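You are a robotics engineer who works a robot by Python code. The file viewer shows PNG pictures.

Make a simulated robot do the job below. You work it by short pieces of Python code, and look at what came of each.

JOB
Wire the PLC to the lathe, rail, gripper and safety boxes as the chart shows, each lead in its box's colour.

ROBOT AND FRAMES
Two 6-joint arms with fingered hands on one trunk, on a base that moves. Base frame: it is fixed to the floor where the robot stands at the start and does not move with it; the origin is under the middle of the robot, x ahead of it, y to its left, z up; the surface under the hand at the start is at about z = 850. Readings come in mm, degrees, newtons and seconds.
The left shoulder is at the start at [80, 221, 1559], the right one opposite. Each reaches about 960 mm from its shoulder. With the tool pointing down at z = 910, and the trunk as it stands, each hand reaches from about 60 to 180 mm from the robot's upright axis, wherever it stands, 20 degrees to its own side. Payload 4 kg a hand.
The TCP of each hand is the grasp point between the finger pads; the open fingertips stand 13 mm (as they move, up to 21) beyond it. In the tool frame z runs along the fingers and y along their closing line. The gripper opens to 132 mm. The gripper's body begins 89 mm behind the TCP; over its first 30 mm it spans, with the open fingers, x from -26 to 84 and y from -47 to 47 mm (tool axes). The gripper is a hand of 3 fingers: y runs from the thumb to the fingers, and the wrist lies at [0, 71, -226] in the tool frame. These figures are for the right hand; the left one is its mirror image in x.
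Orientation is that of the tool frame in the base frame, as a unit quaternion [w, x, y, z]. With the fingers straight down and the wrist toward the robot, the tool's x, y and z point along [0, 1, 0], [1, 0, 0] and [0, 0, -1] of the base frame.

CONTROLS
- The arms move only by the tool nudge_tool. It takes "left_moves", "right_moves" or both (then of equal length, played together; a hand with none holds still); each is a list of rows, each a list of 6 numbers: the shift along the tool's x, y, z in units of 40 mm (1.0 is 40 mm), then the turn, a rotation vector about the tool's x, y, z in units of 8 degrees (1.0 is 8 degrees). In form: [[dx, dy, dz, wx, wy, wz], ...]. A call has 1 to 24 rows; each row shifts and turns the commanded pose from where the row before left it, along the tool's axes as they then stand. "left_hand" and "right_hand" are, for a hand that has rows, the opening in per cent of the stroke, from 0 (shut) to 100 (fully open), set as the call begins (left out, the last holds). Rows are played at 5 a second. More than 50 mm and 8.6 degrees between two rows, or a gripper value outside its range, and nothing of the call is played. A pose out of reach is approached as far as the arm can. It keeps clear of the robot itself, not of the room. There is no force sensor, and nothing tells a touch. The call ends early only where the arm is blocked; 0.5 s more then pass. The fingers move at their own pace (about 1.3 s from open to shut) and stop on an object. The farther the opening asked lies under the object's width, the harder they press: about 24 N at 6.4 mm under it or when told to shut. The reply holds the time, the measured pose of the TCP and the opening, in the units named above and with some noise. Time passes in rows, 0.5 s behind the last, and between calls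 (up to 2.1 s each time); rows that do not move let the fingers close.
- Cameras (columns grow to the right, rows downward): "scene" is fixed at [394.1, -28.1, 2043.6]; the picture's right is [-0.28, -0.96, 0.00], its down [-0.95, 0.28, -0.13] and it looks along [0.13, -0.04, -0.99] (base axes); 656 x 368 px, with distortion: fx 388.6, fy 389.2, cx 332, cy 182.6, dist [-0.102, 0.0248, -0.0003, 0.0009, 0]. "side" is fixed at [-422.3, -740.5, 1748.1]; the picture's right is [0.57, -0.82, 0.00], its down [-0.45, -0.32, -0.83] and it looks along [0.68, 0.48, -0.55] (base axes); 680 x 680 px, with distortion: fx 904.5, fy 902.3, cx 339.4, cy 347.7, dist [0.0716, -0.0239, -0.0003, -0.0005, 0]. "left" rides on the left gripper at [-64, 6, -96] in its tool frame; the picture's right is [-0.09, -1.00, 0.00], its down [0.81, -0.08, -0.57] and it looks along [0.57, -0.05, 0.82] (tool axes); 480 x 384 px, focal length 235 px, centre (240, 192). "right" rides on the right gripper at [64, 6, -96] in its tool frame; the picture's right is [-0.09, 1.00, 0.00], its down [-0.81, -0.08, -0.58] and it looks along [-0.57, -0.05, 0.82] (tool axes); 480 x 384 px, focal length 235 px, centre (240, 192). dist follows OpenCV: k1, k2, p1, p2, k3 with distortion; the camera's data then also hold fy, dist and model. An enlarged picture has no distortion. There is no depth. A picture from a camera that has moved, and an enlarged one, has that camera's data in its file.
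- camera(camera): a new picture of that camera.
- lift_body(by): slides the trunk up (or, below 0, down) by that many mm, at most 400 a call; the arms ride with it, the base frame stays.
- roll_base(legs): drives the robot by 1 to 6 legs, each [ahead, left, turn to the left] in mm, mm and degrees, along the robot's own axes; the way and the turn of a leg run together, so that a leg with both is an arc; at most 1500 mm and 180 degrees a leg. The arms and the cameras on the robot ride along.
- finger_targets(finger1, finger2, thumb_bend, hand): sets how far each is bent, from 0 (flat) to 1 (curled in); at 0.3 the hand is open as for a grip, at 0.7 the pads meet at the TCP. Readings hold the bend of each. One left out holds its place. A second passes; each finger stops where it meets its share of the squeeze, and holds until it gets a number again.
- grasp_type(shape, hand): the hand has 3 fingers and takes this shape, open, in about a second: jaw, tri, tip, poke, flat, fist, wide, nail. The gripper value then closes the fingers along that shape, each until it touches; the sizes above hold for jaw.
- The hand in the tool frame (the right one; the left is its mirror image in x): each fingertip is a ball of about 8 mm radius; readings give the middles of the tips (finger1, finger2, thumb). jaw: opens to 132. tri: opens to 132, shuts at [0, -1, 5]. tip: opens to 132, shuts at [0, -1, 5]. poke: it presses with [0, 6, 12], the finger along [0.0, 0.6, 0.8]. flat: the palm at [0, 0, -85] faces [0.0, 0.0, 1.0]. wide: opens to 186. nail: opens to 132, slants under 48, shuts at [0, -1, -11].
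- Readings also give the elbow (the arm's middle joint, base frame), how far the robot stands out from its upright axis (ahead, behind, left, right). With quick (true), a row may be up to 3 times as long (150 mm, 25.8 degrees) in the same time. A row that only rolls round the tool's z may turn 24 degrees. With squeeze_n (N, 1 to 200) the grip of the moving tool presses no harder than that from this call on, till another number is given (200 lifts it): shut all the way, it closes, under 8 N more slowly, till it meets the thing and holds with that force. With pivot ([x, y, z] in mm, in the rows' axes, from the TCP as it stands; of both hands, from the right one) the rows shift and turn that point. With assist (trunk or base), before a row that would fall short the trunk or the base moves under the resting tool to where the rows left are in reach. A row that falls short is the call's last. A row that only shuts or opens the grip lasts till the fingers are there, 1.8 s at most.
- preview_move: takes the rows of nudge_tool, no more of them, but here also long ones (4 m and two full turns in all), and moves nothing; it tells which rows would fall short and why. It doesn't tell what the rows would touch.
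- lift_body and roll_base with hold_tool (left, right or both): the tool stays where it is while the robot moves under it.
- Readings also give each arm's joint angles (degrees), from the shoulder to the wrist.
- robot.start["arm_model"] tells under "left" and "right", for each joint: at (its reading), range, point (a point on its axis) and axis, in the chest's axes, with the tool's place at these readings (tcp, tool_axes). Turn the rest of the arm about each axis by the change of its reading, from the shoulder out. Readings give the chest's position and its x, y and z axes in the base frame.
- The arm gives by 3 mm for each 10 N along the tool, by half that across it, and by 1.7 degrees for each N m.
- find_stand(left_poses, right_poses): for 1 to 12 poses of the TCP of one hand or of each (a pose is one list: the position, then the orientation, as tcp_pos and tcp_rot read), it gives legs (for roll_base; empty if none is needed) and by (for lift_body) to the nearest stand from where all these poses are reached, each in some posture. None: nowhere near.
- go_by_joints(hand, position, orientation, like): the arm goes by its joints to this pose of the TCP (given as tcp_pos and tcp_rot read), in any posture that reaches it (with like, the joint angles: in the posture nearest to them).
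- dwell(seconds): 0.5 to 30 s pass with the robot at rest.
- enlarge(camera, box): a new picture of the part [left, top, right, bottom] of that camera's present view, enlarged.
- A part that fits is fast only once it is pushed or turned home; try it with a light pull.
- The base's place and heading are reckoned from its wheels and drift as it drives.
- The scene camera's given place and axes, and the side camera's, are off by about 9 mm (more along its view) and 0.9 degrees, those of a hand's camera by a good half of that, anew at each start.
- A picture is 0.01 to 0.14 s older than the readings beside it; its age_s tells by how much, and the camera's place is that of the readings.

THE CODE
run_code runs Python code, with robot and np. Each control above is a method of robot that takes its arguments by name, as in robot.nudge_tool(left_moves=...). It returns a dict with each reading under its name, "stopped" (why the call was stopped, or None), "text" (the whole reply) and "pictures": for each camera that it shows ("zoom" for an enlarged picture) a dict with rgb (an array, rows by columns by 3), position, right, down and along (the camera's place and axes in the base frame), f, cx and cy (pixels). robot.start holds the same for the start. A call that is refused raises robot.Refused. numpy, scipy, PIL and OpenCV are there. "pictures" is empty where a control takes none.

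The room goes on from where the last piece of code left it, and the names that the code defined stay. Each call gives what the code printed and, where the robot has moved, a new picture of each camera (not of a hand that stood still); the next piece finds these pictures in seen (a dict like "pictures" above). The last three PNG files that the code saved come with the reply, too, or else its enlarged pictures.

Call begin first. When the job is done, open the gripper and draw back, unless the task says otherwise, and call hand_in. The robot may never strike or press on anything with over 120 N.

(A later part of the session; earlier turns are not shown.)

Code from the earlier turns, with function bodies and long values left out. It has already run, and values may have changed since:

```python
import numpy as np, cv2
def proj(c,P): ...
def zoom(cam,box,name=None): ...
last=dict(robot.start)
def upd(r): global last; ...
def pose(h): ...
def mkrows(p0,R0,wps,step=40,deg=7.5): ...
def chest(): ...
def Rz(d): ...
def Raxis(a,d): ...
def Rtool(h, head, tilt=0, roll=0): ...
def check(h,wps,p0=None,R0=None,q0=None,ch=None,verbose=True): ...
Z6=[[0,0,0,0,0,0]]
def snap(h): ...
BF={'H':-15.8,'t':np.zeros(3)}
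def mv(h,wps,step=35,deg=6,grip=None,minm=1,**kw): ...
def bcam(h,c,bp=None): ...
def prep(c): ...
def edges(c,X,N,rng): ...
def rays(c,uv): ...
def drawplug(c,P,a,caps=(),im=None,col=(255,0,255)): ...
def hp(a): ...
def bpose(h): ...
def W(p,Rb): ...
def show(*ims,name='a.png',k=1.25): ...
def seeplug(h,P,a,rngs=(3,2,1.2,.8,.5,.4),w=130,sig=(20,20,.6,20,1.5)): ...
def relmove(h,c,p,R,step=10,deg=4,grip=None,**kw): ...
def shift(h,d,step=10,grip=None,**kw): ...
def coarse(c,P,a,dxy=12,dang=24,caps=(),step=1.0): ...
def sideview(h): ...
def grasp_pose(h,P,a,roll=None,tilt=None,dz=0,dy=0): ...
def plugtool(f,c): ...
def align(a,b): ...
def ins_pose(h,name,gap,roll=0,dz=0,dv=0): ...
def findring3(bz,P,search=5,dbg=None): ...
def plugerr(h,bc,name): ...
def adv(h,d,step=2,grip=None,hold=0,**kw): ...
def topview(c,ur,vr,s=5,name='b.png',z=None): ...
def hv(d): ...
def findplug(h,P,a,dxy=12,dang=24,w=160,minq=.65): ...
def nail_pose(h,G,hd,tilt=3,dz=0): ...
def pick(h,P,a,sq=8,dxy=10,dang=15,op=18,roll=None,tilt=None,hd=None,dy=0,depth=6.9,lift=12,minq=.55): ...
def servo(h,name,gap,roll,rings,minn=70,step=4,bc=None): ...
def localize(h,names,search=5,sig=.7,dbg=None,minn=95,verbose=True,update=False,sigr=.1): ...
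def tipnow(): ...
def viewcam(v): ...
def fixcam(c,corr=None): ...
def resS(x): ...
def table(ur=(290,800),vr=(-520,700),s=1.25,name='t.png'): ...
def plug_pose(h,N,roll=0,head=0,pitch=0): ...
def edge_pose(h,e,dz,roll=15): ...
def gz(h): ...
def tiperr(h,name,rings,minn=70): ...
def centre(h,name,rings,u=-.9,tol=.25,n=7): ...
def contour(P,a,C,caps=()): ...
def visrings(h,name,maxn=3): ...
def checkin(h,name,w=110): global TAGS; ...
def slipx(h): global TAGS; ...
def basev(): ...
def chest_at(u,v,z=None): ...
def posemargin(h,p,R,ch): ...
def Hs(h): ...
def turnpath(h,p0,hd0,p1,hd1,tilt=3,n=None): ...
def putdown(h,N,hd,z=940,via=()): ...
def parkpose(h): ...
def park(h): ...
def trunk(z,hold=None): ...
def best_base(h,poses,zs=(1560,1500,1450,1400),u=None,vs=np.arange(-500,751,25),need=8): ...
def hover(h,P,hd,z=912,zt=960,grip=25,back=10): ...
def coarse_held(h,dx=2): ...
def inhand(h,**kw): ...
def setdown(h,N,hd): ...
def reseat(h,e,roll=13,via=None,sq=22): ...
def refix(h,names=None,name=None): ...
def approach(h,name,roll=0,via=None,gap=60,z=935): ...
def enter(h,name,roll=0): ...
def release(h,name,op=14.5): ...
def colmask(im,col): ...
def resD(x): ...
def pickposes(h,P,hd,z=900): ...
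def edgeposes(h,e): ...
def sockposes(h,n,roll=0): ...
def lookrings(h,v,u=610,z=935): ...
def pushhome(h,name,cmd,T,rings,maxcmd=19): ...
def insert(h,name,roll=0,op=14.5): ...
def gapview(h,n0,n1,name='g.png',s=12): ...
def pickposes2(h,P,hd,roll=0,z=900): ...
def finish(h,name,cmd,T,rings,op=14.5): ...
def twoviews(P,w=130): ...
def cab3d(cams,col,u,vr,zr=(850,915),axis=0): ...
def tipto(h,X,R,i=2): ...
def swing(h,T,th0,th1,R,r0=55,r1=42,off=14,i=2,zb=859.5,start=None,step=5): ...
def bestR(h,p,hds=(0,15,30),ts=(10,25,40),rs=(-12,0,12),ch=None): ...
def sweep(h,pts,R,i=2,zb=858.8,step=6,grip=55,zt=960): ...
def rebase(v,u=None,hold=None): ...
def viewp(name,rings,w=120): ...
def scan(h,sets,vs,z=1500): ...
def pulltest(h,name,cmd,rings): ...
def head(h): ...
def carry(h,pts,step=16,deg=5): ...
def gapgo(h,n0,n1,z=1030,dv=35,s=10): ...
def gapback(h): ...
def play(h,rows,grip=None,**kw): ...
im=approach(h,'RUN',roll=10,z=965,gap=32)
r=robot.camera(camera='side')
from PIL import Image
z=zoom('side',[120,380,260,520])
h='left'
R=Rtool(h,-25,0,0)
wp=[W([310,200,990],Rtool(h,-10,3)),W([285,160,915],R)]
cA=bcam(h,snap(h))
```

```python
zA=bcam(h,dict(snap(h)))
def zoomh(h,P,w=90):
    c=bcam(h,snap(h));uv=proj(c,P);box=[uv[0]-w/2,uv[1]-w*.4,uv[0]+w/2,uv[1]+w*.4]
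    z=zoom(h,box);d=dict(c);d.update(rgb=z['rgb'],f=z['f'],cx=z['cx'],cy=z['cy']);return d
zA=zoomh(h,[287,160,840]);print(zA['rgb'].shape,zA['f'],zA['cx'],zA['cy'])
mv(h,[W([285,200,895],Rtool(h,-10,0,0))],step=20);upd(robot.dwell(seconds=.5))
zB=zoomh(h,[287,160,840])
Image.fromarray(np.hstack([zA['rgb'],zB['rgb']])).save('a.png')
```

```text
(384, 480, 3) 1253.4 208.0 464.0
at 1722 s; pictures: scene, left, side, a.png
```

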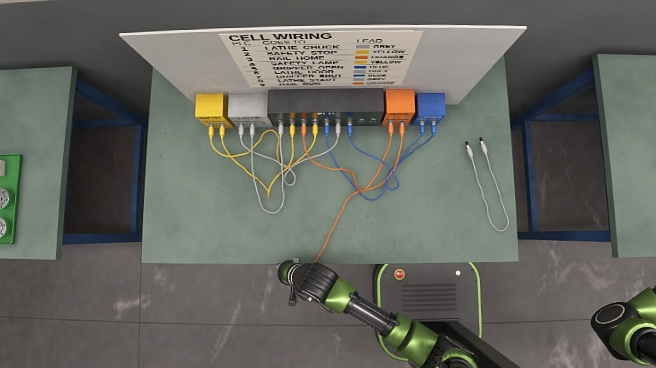

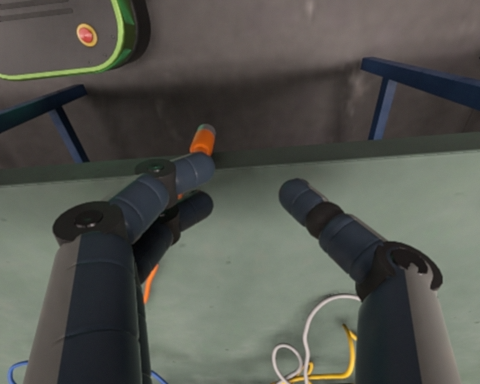

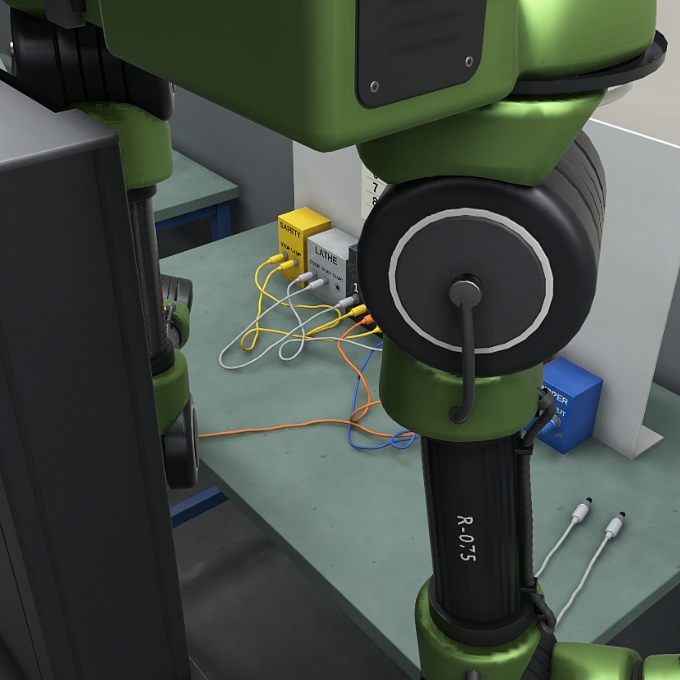

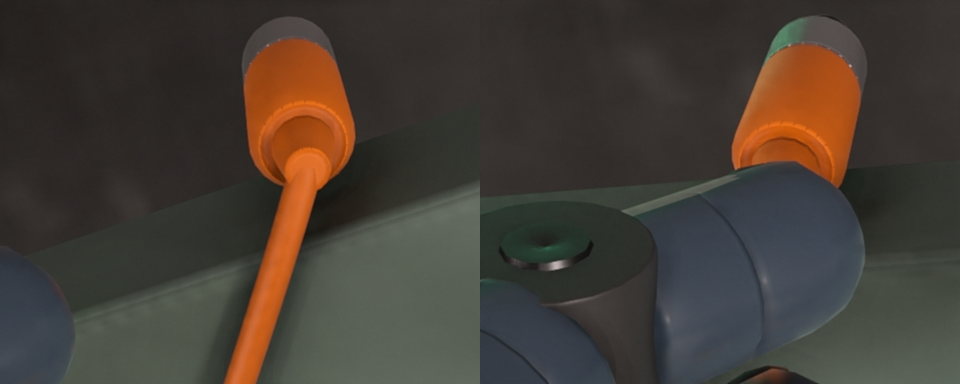

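```python
def ray(c,uv):
    d=np.array(c['along'])+np.array(c['right'])*(uv[0]-c['cx'])/c['f']+np.array(c['down'])*(uv[1]-c['cy'])/c['f'];return np.array(c['position']),d/np.linalg.norm(d)
def tri2(*rs):
    A=sum(np.eye(3)-np.outer(d,d) for o,d in rs);b=sum((np.eye(3)-np.outer(d,d))@o for o,d in rs);X=np.linalg.solve(A,b)
    return X,[round(float(np.linalg.norm(np.cross(X-o,d))),2) for o,d in rs]
def onz(c,uv,z):
    o,d=ray(c,uv);return o+d*(z-o[2])/d[2]
print('body top',tri2(ray(zA,(304,146)),ray(zB,(791-480,172))))
print('nut/body',tri2(ray(zA,(289,80)),ray(zB,(815-480,88))))
print('boot top',onz(zA,(309,170),853))
for c,uvs in((zA,[(80,318),(475,180)]),(zB,[(390,259),(478,254)])):
    for uv in uvs: print('edge',onz(c,uv,850.1))
print(last['left_fingertips'])
```

```text
body top (array([281.3 , 170.84, 845.46]), [0.47, 0.47])
nut/body (array([281.61, 170.46, 816.85]), [0.6, 0.6])
boot top [281.24 170.68 853.  ]
edge [292.47 133.22 850.1 ]
edge [291.33 190.97 850.1 ]
edge [292.55 179.87 850.1 ]
edge [292.82 191.16 850.1 ]
[[-11.6, 24.6, 5.8], [11.6, 24.8, 6.9], [-0.5, -26.4, 3.6]]
at 1722 s; pictures: none, as the robot has not moved
```

```python
RG=Raxis([0,1,0],-20)@Rtool(h,-21,0,0)
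mid=np.array([5.5,-.8,5.2])
PG=np.array([280.8,170.7,836.])
T=lambda X,R=RG:W(np.array(X,float)-R@mid,R)
wp=[T(PG+[-6,8,62]),T(PG+[-4,0,35])]
print(check(h,wp+[T(PG),T(PG+[0,0,90])]))
mv(h,wp,step=15,deg=5,grip=18);upd(robot.dwell(seconds=.6))
zB=zoomh(h,PG+[0,0,12],150)
tips=np.array(last['left_fingertips']);print(zB['tp']+tips@zB['tR'].T)
im=zB['rgb'].copy()
for X in([281.3,170.8,845.5],[281.6,170.5,816.9],[281.2,170.7,853],[292.5,150,850.1],[292.5,170,850.1],[292.5,190,850.1]):
    cv2.circle(im,tuple(int(round(x)) for x in proj(zB,X)),3,(0,255,255),1)
Image.fromarray(im).resize((960,768)).save('a.png')
```

```text
left worst margin (-31.1, 6, array([313.76,  93.51, 839.03])) jump 11.8 end q [  75.86  -25.65    0.    115.06   26.86  -45.45 -191.36]
(-31.1, array([  75.86,  -25.65,    0.  ,  115.06,   26.86,  -45.45, -191.36]))
left worst margin (-27.2, 6, array([309.91,  94.6 , 874.03])) jump 11.8 end q [  76.88  -24.16    0.    104.76   32.65  -38.3  -199.24]
Traceback (most recent call last):
  File "code202", line 7, in <module>
    mv(h,wp,step=15,deg=5,grip=18);upd(robot.dwell(seconds=.6))
    ~~^^^^^^^^^^^^^^^^^^^^^^^^^^^^
  File "code11", line 8, in mv
    if m<minm: check(h,wps);raise Exception('margin')
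                            ^^^^^^^^^^^^^^^^^^^^^^^^^
Exception: margin
at 1722 s; pictures: none, as the robot has not moved
```

```python
for hh,sg in(('left',-1),('right',1)):
  for tl in(0,8,15,22):
    for hd in(21,12):
      R=Raxis([0,1,0],-tl)@Rtool(hh,sg*hd,0,0);ps=[(PG+[0,0,dz],R) for dz in(0,90)]
      for u,z in((50,1530),(50,1440),(-60,1480),(-150,1440)):
        vs=170+sg*np.array([200,300,400,500,600])
        print(hh,tl,hd,u,z,[(int(v),int(min(posemargin(hh,p,R,chest_at(u,v,z)) for p,R in ps))) for v in vs])
  break
```

```text
left 0 21 50 1530 [(-30, 18), (-130, 22), (-230, 25), (-330, 4), (-430, -6)]
left 0 21 50 1440 [(-30, 7), (-130, 6), (-230, 10), (-330, 2), (-430, -6)]
left 0 21 -60 1480 [(-30, 16), (-130, 23), (-230, 26), (-330, 20), (-430, 9)]
left 0 21 -150 1440 [(-30, 12), (-130, 22), (-230, 31), (-330, 26), (-430, 17)]
left 0 12 50 1530 [(-30, 13), (-130, 22), (-230, 25), (-330, 18), (-430, 6)]
left 0 12 50 1440 [(-30, 1), (-130, 7), (-230, 10), (-330, 13), (-430, 4)]
left 0 12 -60 1480 [(-30, 10), (-130, 24), (-230, 27), (-330, 30), (-430, 20)]
left 0 12 -150 1440 [(-30, 7), (-130, 17), (-230, 26), (-330, 33), (-430, 27)]
left 8 21 50 1530 [(-30, 20), (-130, 21), (-230, 16), (-330, -4), (-430, -4)]
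left 8 21 50 1440 [(-30, 7), (-130, 5), (-230, 9), (-330, -2), (-430, -7)]
left 8 21 -60 1480 [(-30, 22), (-130, 21), (-230, 24), (-330, 19), (-430, 8)]
left 8 21 -150 1440 [(-30, 19), (-130, 26), (-230, 29), (-330, 28), (-430, 18)]
left 8 12 50 1530 [(-30, 15), (-130, 21), (-230, 22), (-330, 12), (-430, 1)]
left 8 12 50 1440 [(-30, 5), (-130, 6), (-230, 9), (-330, 10), (-430, 2)]
left 8 12 -60 1480 [(-30, 15), (-130, 21), (-230, 24), (-330, 31), (-430, 19)]
left 8 12 -150 1440 [(-30, 13), (-130, 24), (-230, 30), (-330, 37), (-430, 28)]
left 15 21 50 1530 [(-30, 20), (-130, 18), (-230, 5), (-330, -4), (-430, 1)]
left 15 21 50 1440 [(-30, 7), (-130, 5), (-230, 7), (-330, -6), (-430, -4)]
left 15 21 -60 1480 [(-30, 21), (-130, 20), (-230, 23), (-330, 17), (-430, 3)]
left 15 21 -150 1440 [(-30, 24), (-130, 23), (-230, 26), (-330, 29), (-430, 17)]
left 15 12 50 1530 [(-30, 16), (-130, 19), (-230, 12), (-330, 2), (-430, -7)]
left 15 12 50 1440 [(-30, 6), (-130, 5), (-230, 9), (-330, 4), (-430, -3)]
left 15 12 -60 1480 [(-30, 20), (-130, 20), (-230, 23), (-330, 28), (-430, 18)]
left 15 12 -150 1440 [(-30, 18), (-130, 24), (-230, 27), (-330, 34), (-430, 28)]
left 22 21 50 1530 [(-30, 16), (-130, 14), (-230, -3), (-330, 5), (-430, 8)]
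left 22 21 50 1440 [(-30, 7), (-130, 7), (-230, -4), (-330, -2), (-430, 0)]
left 22 21 -60 1480 [(-30, 21), (-130, 19), (-230, 16), (-330, 12), (-430, -4)]
left 22 21 -150 1440 [(-30, 24), (-130, 22), (-230, 25), (-330, 26), (-430, 16)]
left 22 12 50 1530 [(-30, 14), (-130, 16), (-230, 5), (-330, -5), (-430, -6)]
left 22 12 50 1440 [(-30, 5), (-130, 6), (-230, 10), (-330, -5), (-430, -6)]
left 22 12 -60 1480 [(-30, 21), (-130, 20), (-230, 22), (-330, 21), (-430, 13)]
left 22 12 -150 1440 [(-30, 24), (-130, 22), (-230, 25), (-330, 31), (-430, 28)]
at 1722 s; pictures: none, as the robot has not moved
```

```python
mv(h,[W([285,190,945],Rtool(h,-10,0,0))],step=25)
rebase(-110,u=-30,hold='left')
print(bpose(h),chest()[0])
wp=[T(PG+[-6,0,70])];print(check(h,wp+[T(PG),T(PG+[0,0,90])]))
mv(h,wp,step=15,deg=5,grip=25);upd(robot.dwell(seconds=.6))
zA=zoomh(h,PG,110)
mv(h,[T(PG+[-30,-5,42])],step=15,deg=5);upd(robot.dwell(seconds=.6))
zB=zoomh(h,PG,130)
Image.fromarray(np.hstack([zA['rgb'],zB['rgb']])).resize((1920,768)).save('a.png')
```

```text
base [  26.46 -260.43 1527.1 ] [-43.8, -251.7, -15.5] None
(array([287.41, 189.44, 943.5 ]), array([[ 0.98, -0.18,  0.  ],
       [-0.18, -0.98,  0.  ],
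       [ 0.  , -0.  , -1.  ]])) [ -42.  -255.2 1527.1]
left worst margin (-11.3, 6, array([313.76,  93.51, 839.03])) jump 15.8 end q [  62.83  -33.82    0.    119.59   14.95  -37.37 -174.87]
(-11.3, array([  62.83,  -33.82,    0.  ,  119.59,   14.95,  -37.37, -174.87]))
left worst margin (-7.6, 6, array([307.99,  95.14, 909.03])) jump 15.8 end q [  64.74  -33.57    0.    116.06   18.56  -34.78 -179.56]
Traceback (most recent call last):
  File "code205", line 5, in <module>
    mv(h,wp,step=15,deg=5,grip=25);upd(robot.dwell(seconds=.6))
    ~~^^^^^^^^^^^^^^^^^^^^^^^^^^^^
  File "code11", line 8, in mv
    if m<minm: check(h,wps);raise Exception('margin')
                            ^^^^^^^^^^^^^^^^^^^^^^^^^
Exception: margin
at 1725 s; pictures: scene, right, left, side
```

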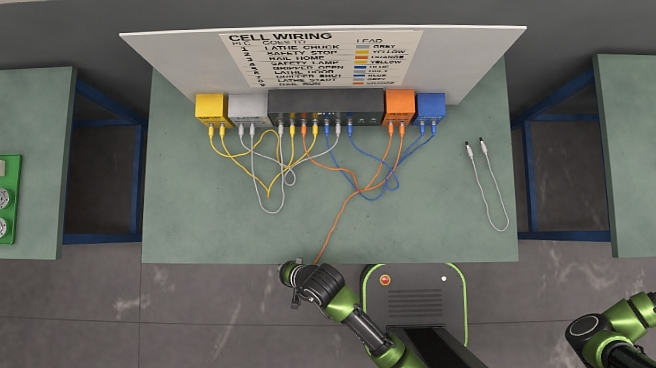

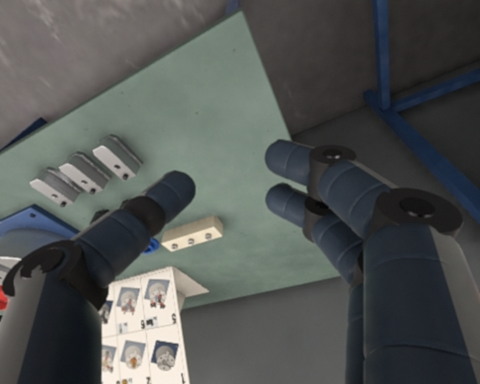

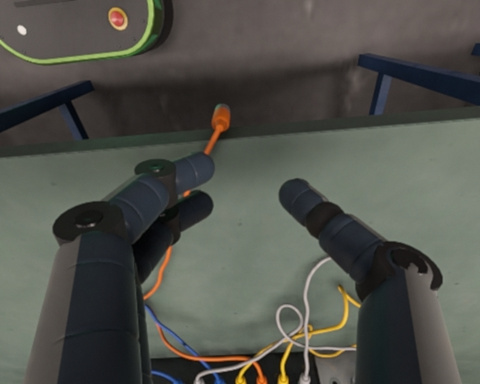

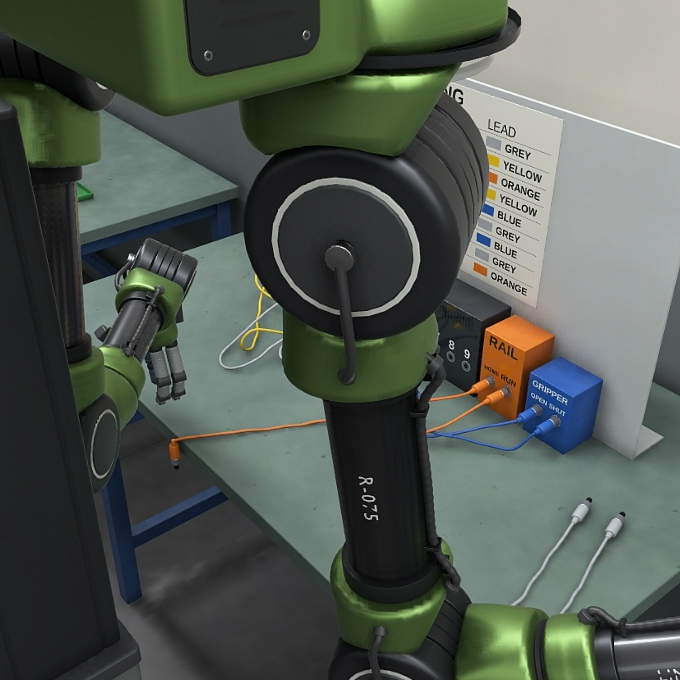

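```python
rebase(-110,u=-30)
print(bpose(h),chest()[0])
wp=[T(PG+[-6,0,70])];print(check(h,wp+[T(PG),T(PG+[0,0,90])]))
mv(h,wp,step=25,deg=5,grip=25);upd(robot.dwell(seconds=.6))
zA=zoomh(h,PG,110)
mv(h,[T(PG+[-30,-5,42])],step=15,deg=5);upd(robot.dwell(seconds=.6))
zB=zoomh(h,PG,130)
Image.fromarray(np.hstack([zA['rgb'],zB['rgb']])).resize((1920,768)).save('a.png')
```

```text
base [ -27.37 -119.66 1526.6 ] [-57.9, -91.7, -15.4] None
(array([232.11, 332.08, 944.  ]), array([[ 0.98, -0.17,  0.  ],
       [-0.17, -0.98,  0.01],
       [ 0.  , -0.01, -1.  ]])) [ -55.5 -105.1 1526.6]
left worst margin (25.1, 3, array([313.76,  93.51, 929.03])) jump 8.9 end q [  0.88 -39.22   0.   121.95 -45.5  -55.37 -87.62]
(25.1, array([  0.88, -39.22,   0.  , 121.95, -45.5 , -55.37, -87.62]))
Traceback (most recent call last):
  File "code206", line 4, in <module>
    mv(h,wp,step=25,deg=5,grip=25);upd(robot.dwell(seconds=.6))
    ~~^^^^^^^^^^^^^^^^^^^^^^^^^^^^
  File "code11", line 9, in mv
    return play(h,mkrows(*pose(h),wps,step,deg),grip,**kw)
  File "code173", line 8, in play
    if sh: raise Exception('fell short: '+str(sh))
           ^^^^^^^^^^^^^^^^^^^^^^^^^^^^^^^^^^^^^^^
Exception: fell short: ["row 1 (row 1: the arm would meet the robot's body; short by 21.0 mm and 3.0 degrees)"]
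at 1728 s; pictures: scene, right, left, side
```

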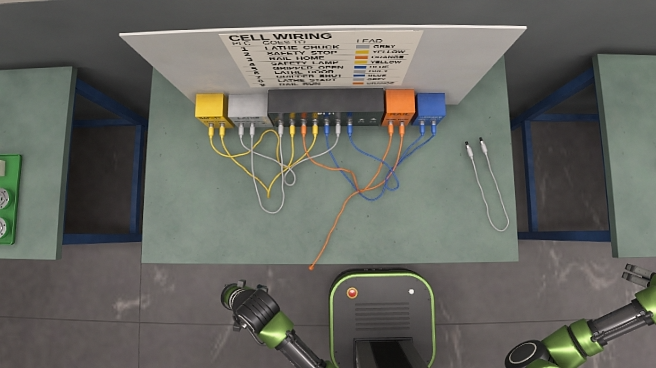

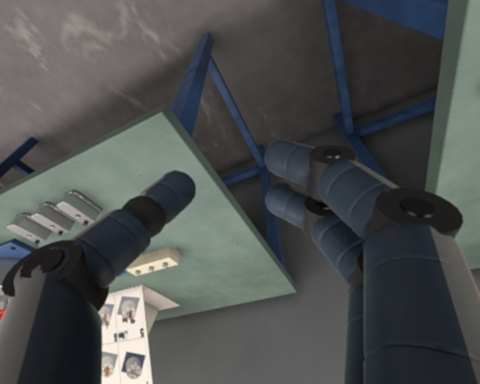

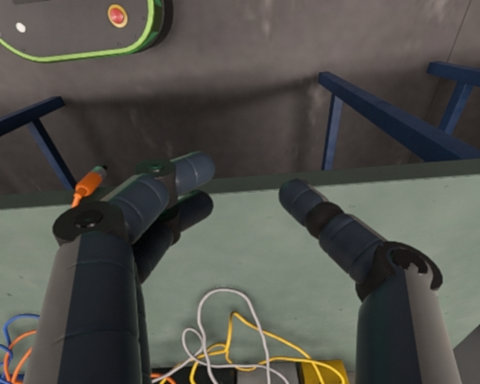

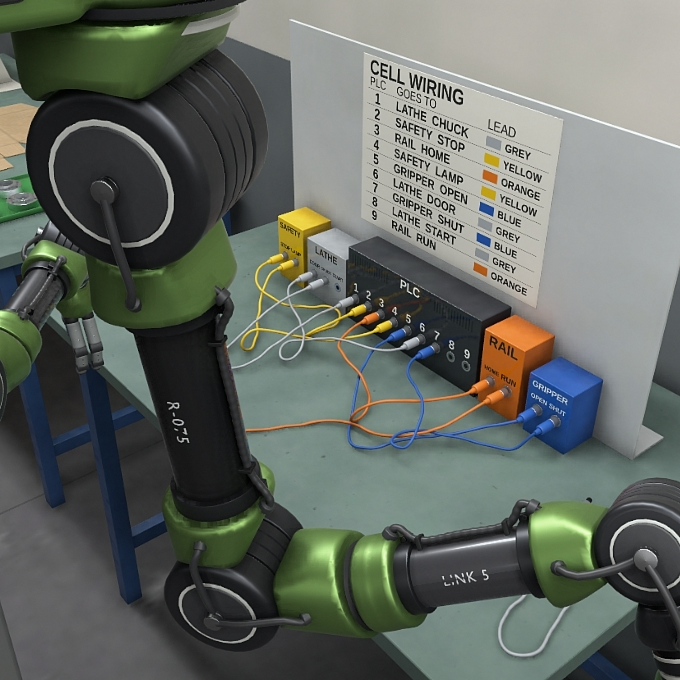

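```python
rebase(-240,u=-150)
print(bpose(h),chest()[0])
wp=[W([230,200,950],Rtool(h,-12,8)),T(PG+[-6,0,70])];print(check(h,wp+[T(PG),T(PG+[0,0,90])]))
rows=mkrows(*pose(h),wp+[T(PG),T(PG+[0,0,90])],45,8);print(len(rows))
r=robot.preview_move(left_moves=rows);print(r['text'][:600])
```

```text
base [-148.32 -242.09 1527.5 ] [-199.8, -188.7, -15.4] None
(array([112.99, 205.39, 943.7 ]), array([[ 0.98, -0.17,  0.01],
       [-0.17, -0.98,  0.  ],
       [ 0.01, -0.  , -1.  ]])) [-205.2 -190.  1527.5]
left worst margin (28.7, 3, array([186.52, 163.33, 944.75])) jump 6.0 end q [  26.63  -15.91    0.    107.89  -25.35  -47.69 -121.4 ]
(28.7, array([  26.63,  -15.91,    0.  ,  107.89,  -25.35,  -47.69, -121.4 ]))
9
every row is in reach
left fingertips at the last pose, as now bent (base frame): [[294.0, 80.0, 915.0], [312.0, 66.0, 923.0], [332.0, 115.0, 927.0]]
at 1730 s; pictures: scene, right, left, side
```

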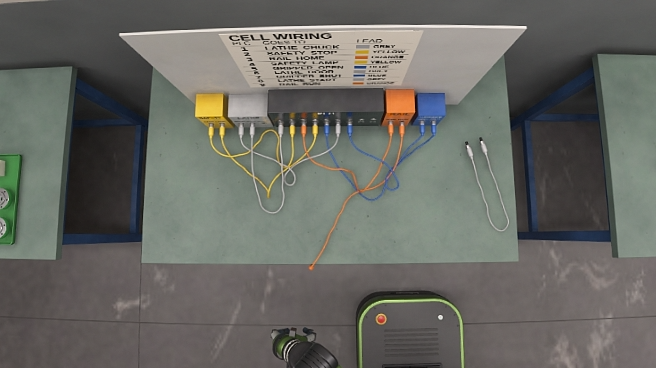

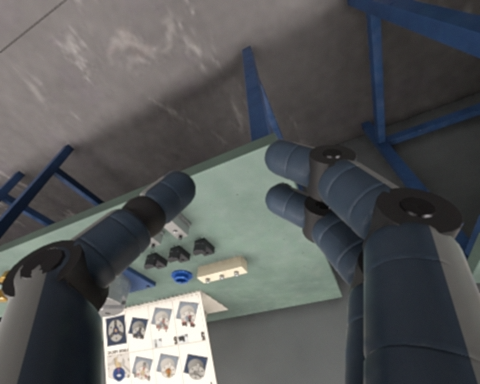

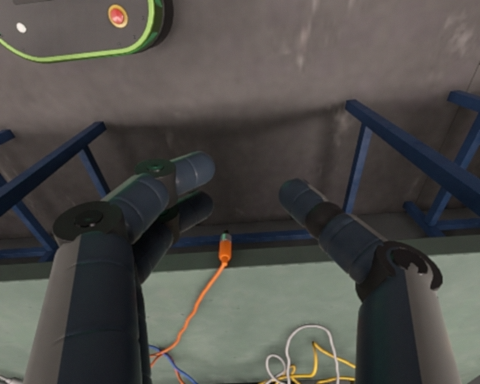

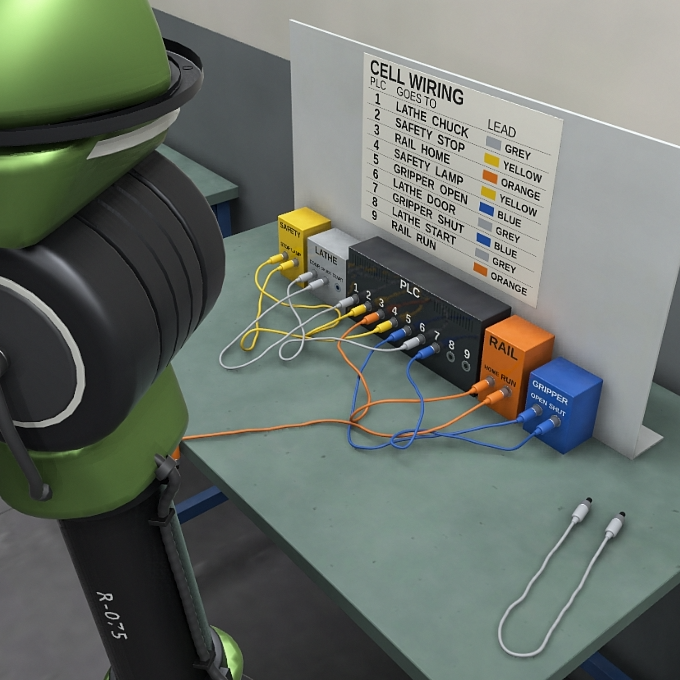

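```python
mv(h,wp,step=25,deg=5,grip=25);upd(robot.dwell(seconds=.6))
zA=zoomh(h,PG,110)
mv(h,[T(PG+[-30,-5,42])],step=15,deg=5);upd(robot.dwell(seconds=.6))
zB=zoomh(h,PG,130)
Image.fromarray(np.hstack([zA['rgb'],zB['rgb']])).resize((1920,768)).save('a.png')
```

```text
at 1734 s; pictures: scene, left, side, a.png
```

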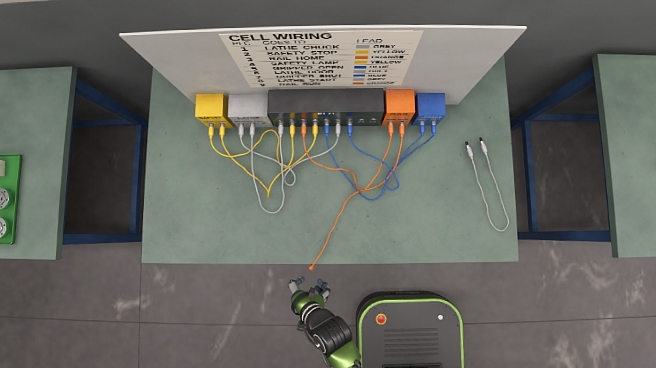

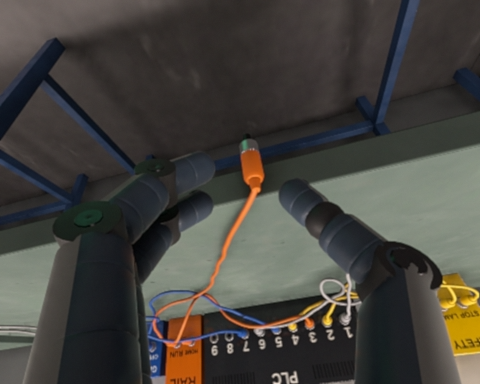

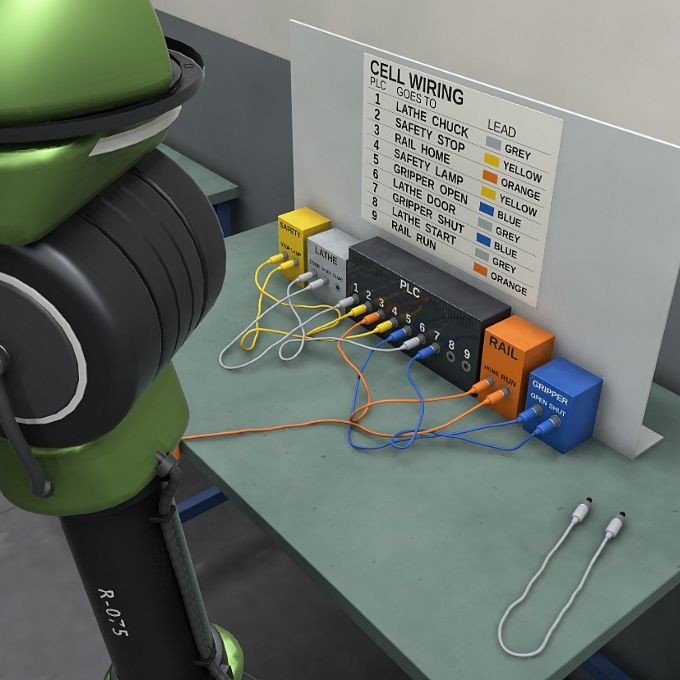

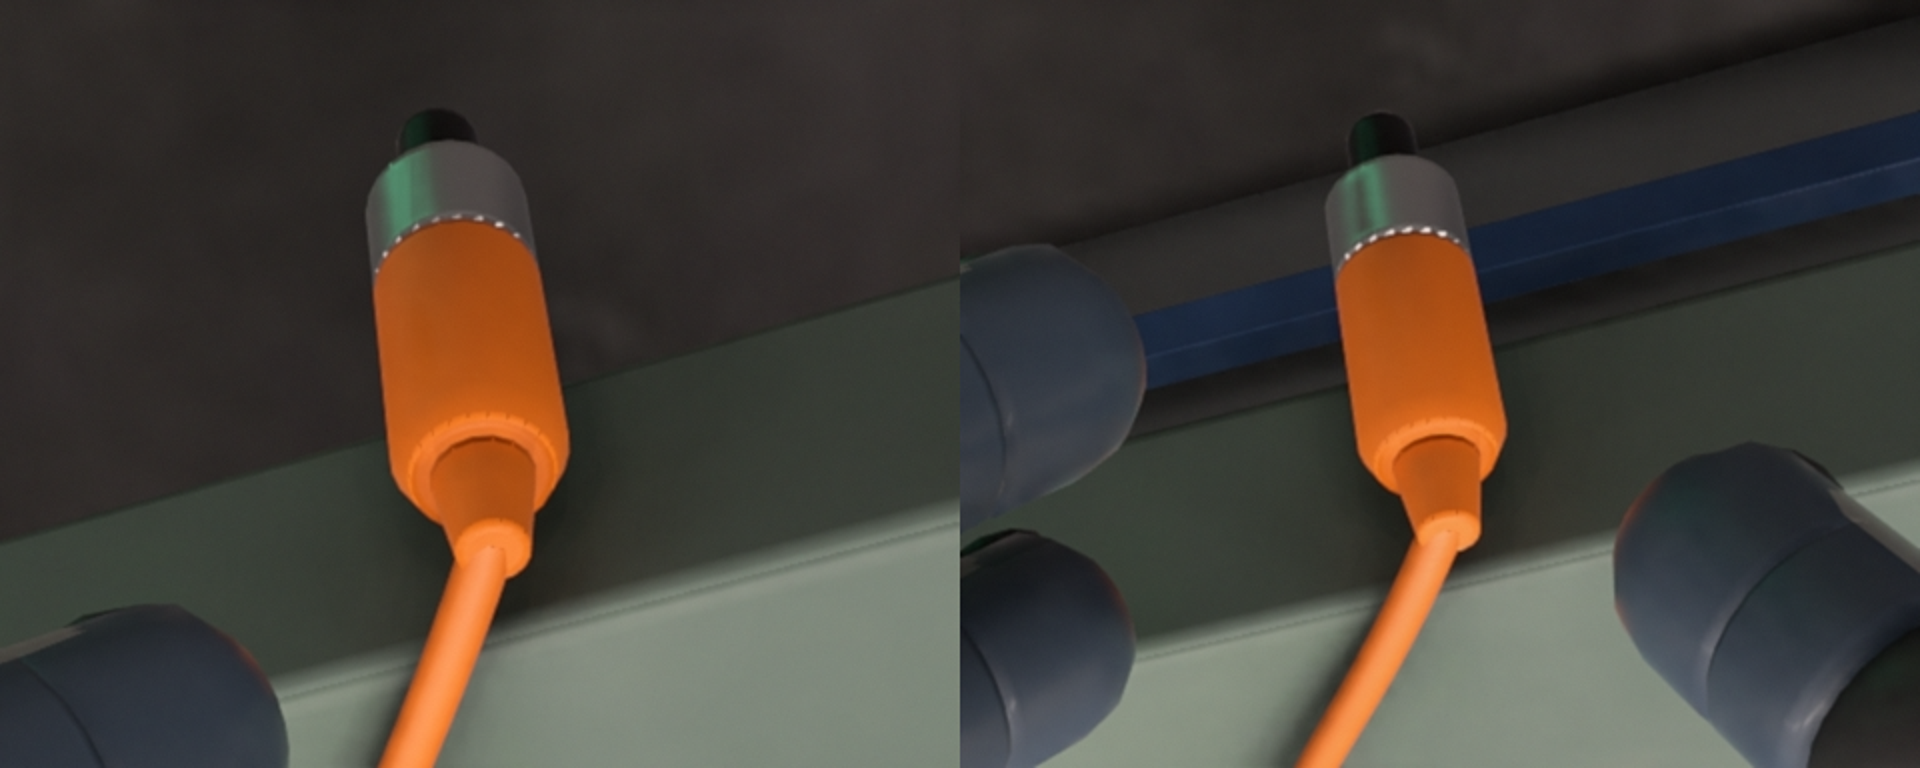

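```python
X1,e1=tri2(ray(zA,(494/2,549/2)),ray(zB,(490/2,531/2)));X2,e2=tri2(ray(zA,(482/2,470/2)),ray(zB,(473/2,457/2)));print(X1,e1,X2,e2)
for c,uvs in((zA,[(290/2,700/2),(950/2,524/2)]),(zB,[(180/2,660/2),(950/2,481/2)])):
    for uv in uvs: print('edge',onz(c,uv,850.1))
PG=np.array([X2[0]-.6,X2[1],836.5])
mv(h,[T(PG+[-30,0,8]),T(PG+[-6,0,0])],step=6,grip=19);upd(robot.dwell(seconds=.6))
zB=zoomh(h,PG,150);tips=np.array(last['left_fingertips']);print(zB['tp']+tips@zB['tR'].T)
im=zB['rgb'].copy()
for X in(X1,X2,PG): cv2.circle(im,tuple(int(round(x)) for x in proj(zB,X)),3,(0,255,255),1)
Image.fromarray(im).resize((960,768)).save('a.png')
```

```text
[284.62 168.66 850.44] [0.13, 0.13] [284.22 168.47 841.51] [0.3, 0.3]
edge [295.5 147.7 850.1]
edge [295.2  204.43 850.1 ]
edge [294.8  133.29 850.1 ]
edge [294.84 212.36 850.1 ]
[[256.77 154.18 828.61]
 [277.34 143.14 836.43]
 [280.49 188.08 838.88]]
at 1737 s; pictures: scene, left, side, a.png
```

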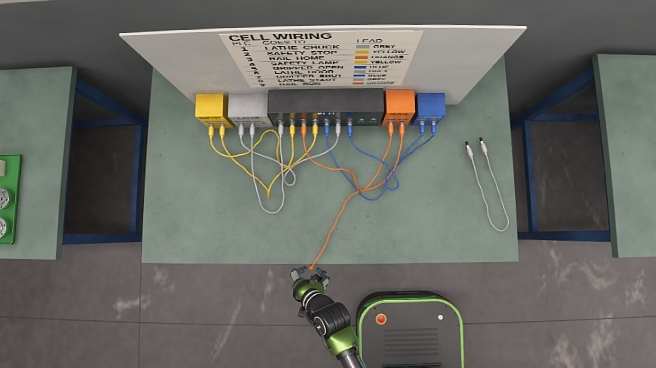

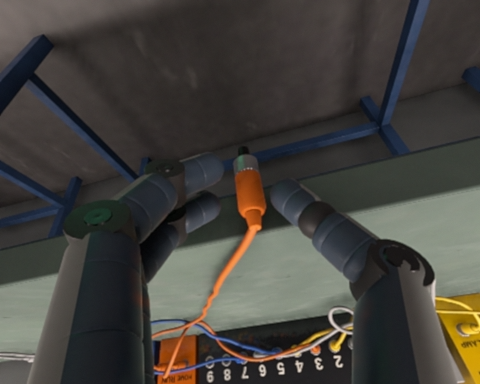

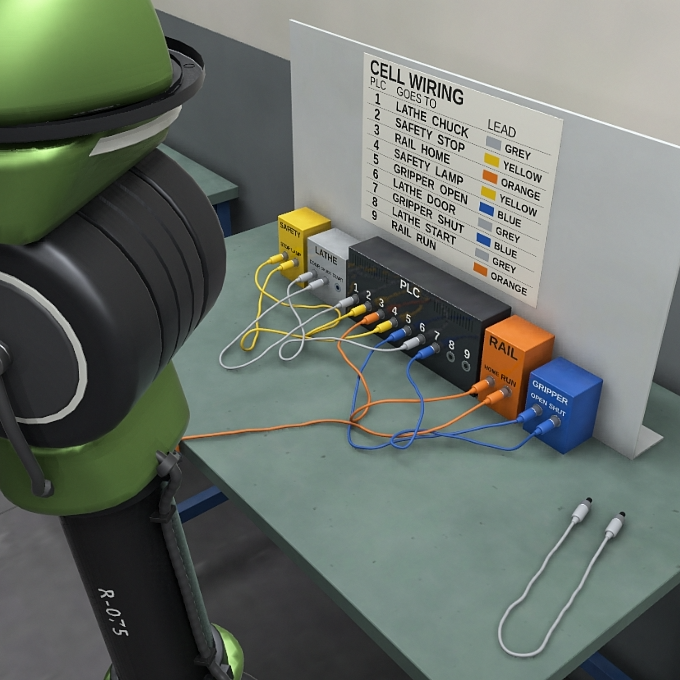

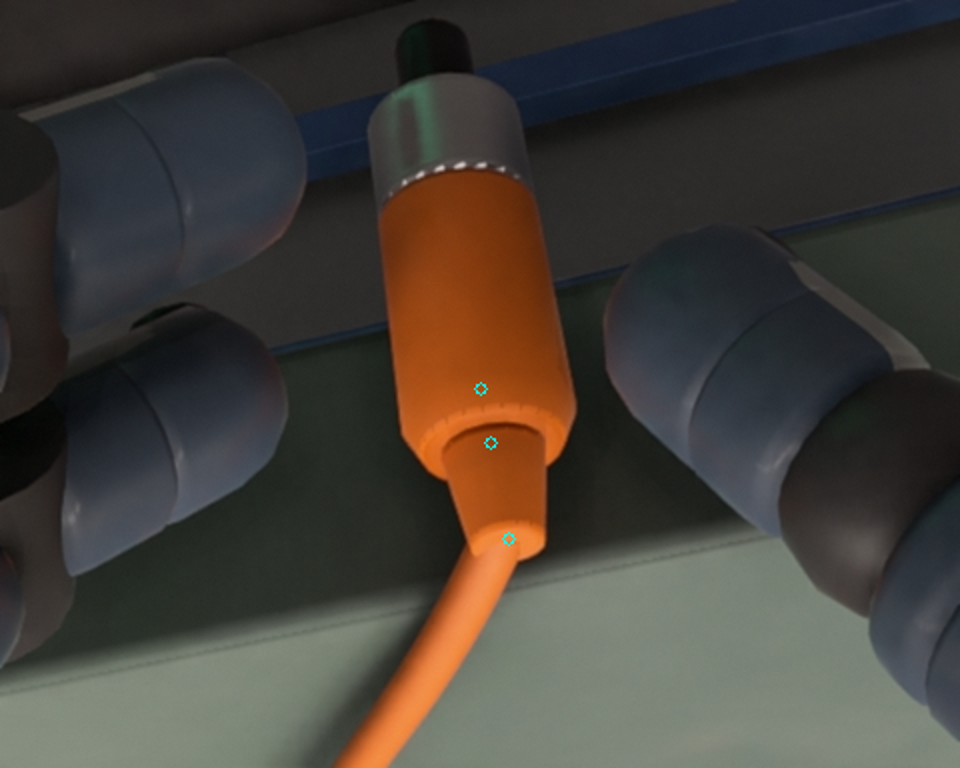

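```python
adv(h,[0,2.3,-3],step=3,grip=15,hold=3)
adv(h,[5.8,0,0],step=2);upd(robot.dwell(seconds=.5))
c=bcam(h,snap(h));tips=np.array(last['left_fingertips']);print(c['tp']+tips@c['tR'].T)
a=zoomh(h,PG,150)['rgb']
upd(robot.nudge_tool(left_moves=Z6*6,left_hand=0,squeeze_n=7))
print(last['left_grip_width'],last['left_fingertips'])
b=zoomh(h,PG,150)['rgb']
Image.fromarray(np.hstack([a,b])).resize((1920,768)).save('a.png')
```

```text
[[261.27 159.91 824.42]
 [283.52 152.04 832.75]
 [283.9  189.6  834.53]]
4.7 [[-12.1, 3.1, 3.4], [12.0, 14.6, 7.1], [-0.4, -10.0, 3.9]]
at 1742 s; pictures: scene, left, side, a.png
```

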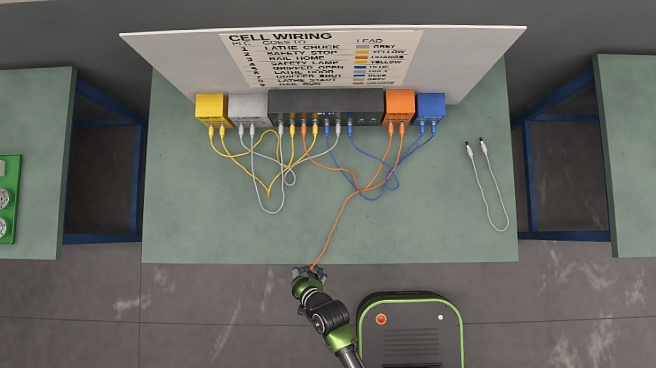

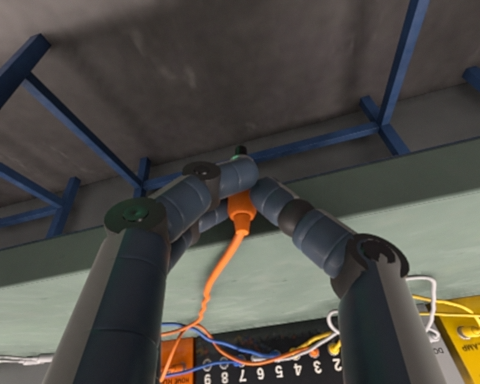

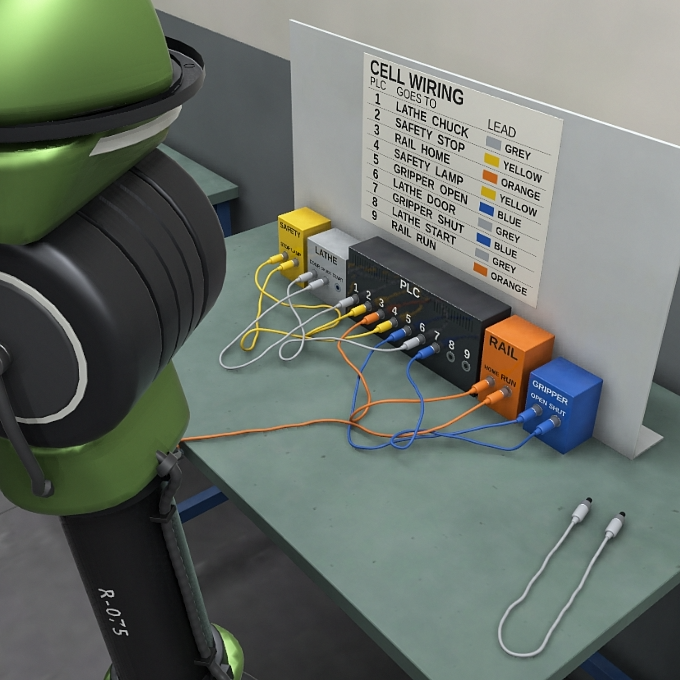

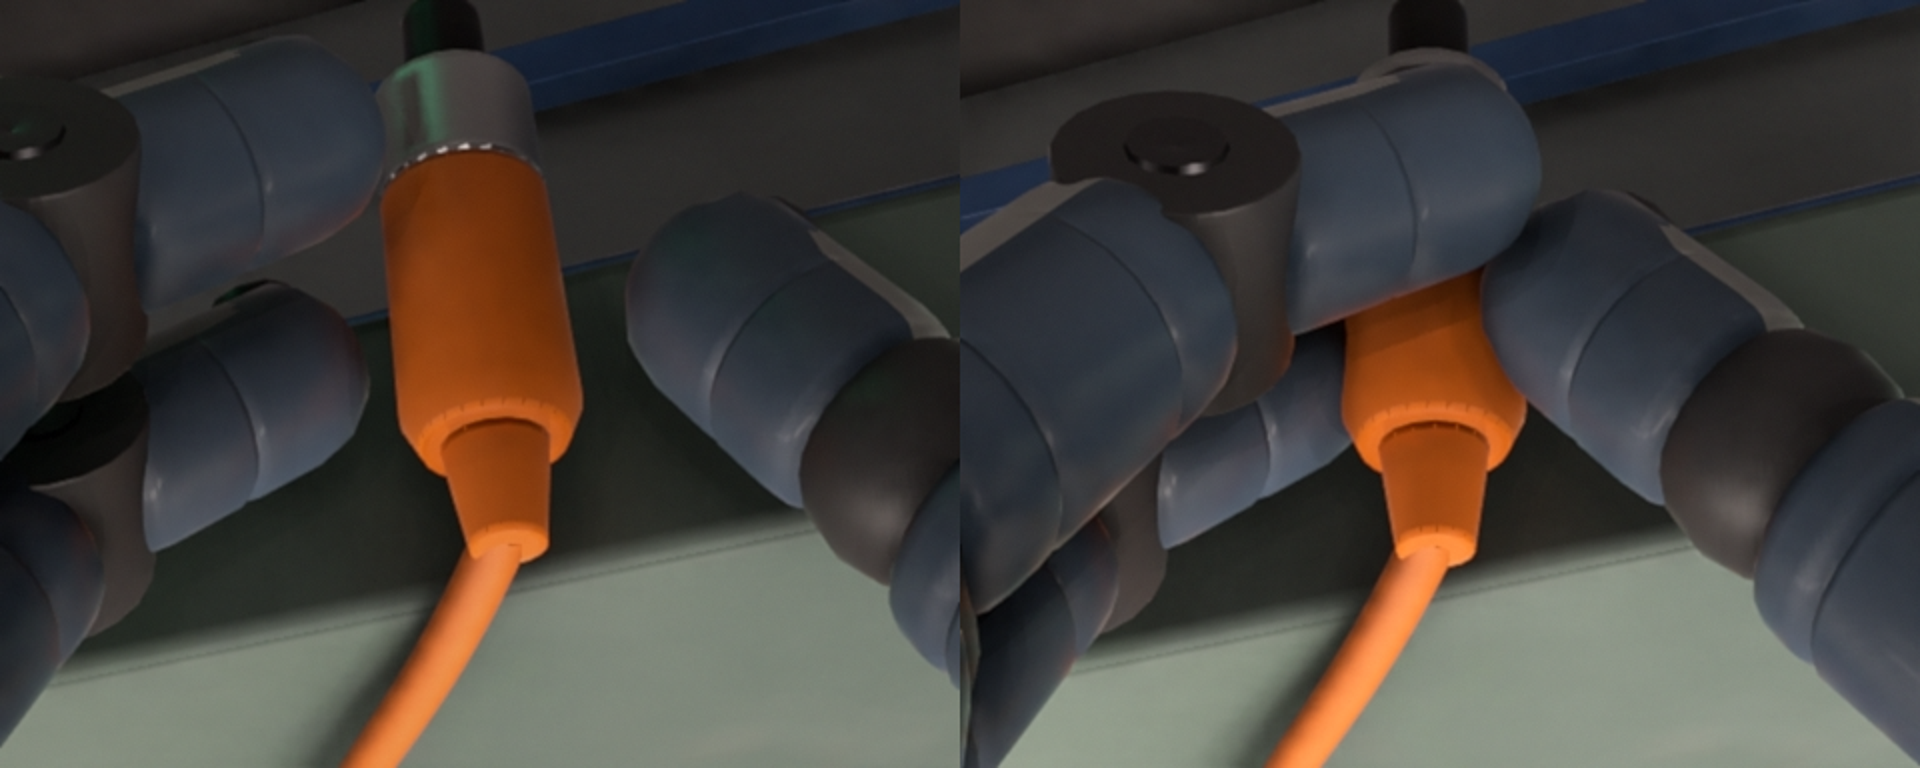

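```python
adv(h,[-1,0,22],step=4);a=zoomh(h,PG+[0,0,22],150)['rgb'];print(last['left_grip_width'],last['left_fingertips'])
Image.fromarray(a).resize((960,768)).save('a.png')
```

```text
4.7 [[-12.1, 3.1, 3.4], [12.0, 14.6, 7.1], [-0.4, -10.0, 3.9]]
at 1744 s; pictures: scene, left, side, a.png
```

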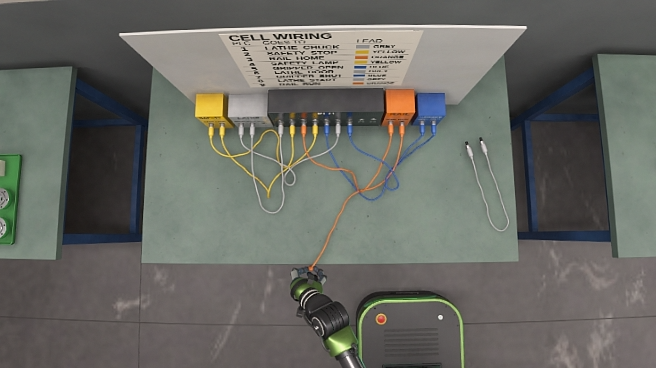

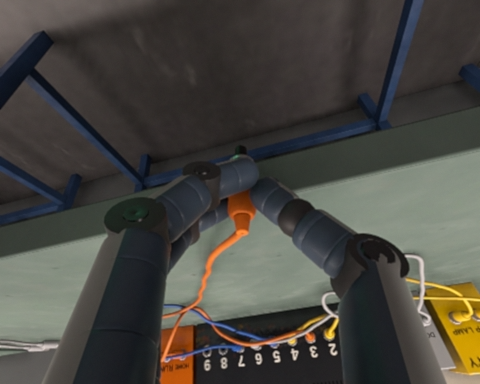

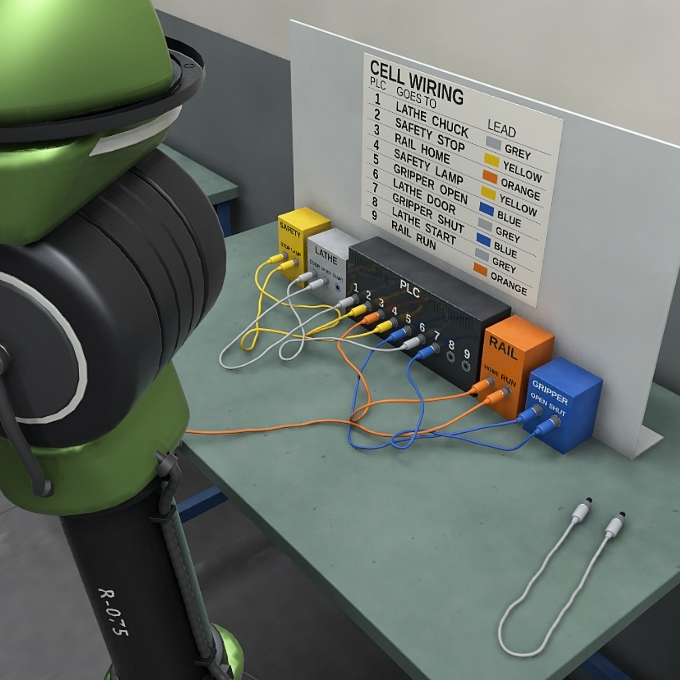

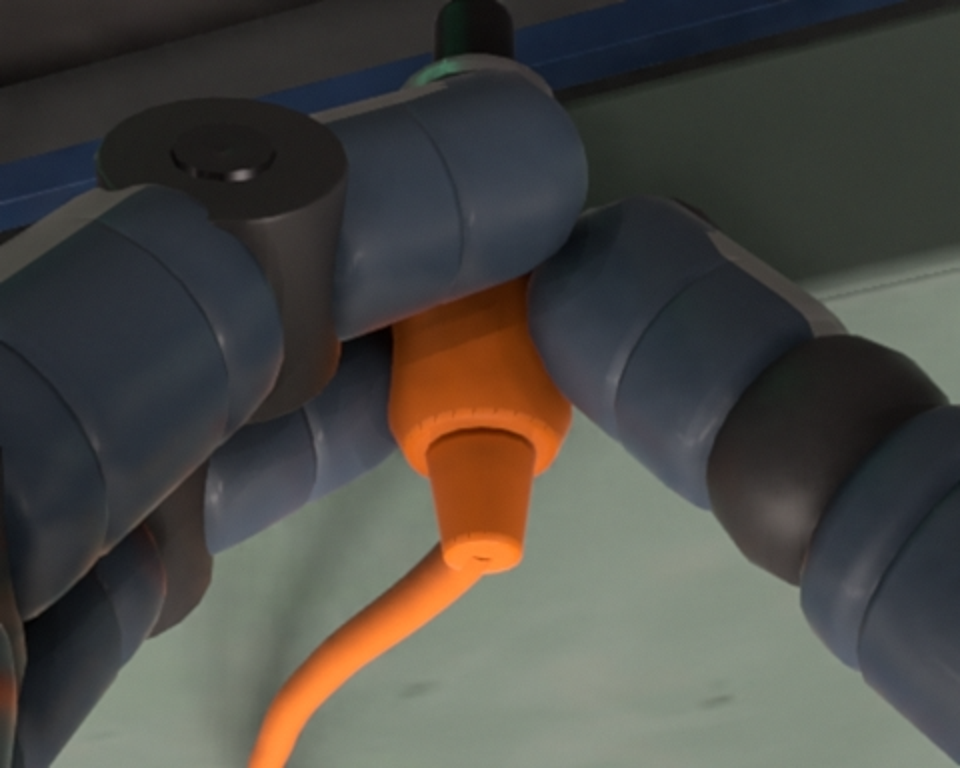

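```python
p,R=bpose(h);Pp=p+R@mid;print(Pp)
R1=Rz(-10)@RG;R2=Rz(-22)@RG
wpA=[T([Pp[0]-1,Pp[1],880]),T([Pp[0]+1,Pp[1]-1,902])]
wpB=[T([325,140,902]),T([338,65,902],R1),T([378,18,902],R2),T([422,-25,902],R2)]
print(check(h,wpA+wpB+[T([395,0,868],R2)]))
rows=mkrows(*pose(h),wpA+wpB+[T([395,0,868],R2)],45,8);print(robot.preview_move(left_moves=rows)['text'][:300])
mv(h,wpA,step=6);print(last['left_grip_width'],last['left_fingertips'])
mv(h,wpB,step=10,deg=3);print(last['left_grip_width'],last['left_fingertips'])
upd(robot.dwell(seconds=.5))
a=zoomh(h,[422,-25,895],150)['rgb'];Image.fromarray(a).resize((960,768)).save('a.png')
```

```text
[284.03 171.18 855.98]
left worst margin (43.5, 3, array([317.69,  91.86, 905.03])) jump 3.5 end q [  -0.78   -4.63    0.     87.87  -34.28  -42.66 -108.57]
(43.5, array([  -0.78,   -4.63,    0.  ,   87.87,  -34.28,  -42.66, -108.57]))
every row is in reach
left fingertips at the last pose, as now bent (base frame): [[371.0, -91.0, 864.0], [374.0, -118.0, 868.0], [388.0, -95.0, 869.0]]
2.4 [[-12.1, 3.1, 3.4], [12.0, 14.6, 7.1], [0.5, -11.3, 5.3]]
4.3 [[-11.8, 2.5, 2.3], [11.6, 15.5, 5.9], [0.0, -8.8, 2.8]]
at 1753 s; pictures: scene, left, side, a.png
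```

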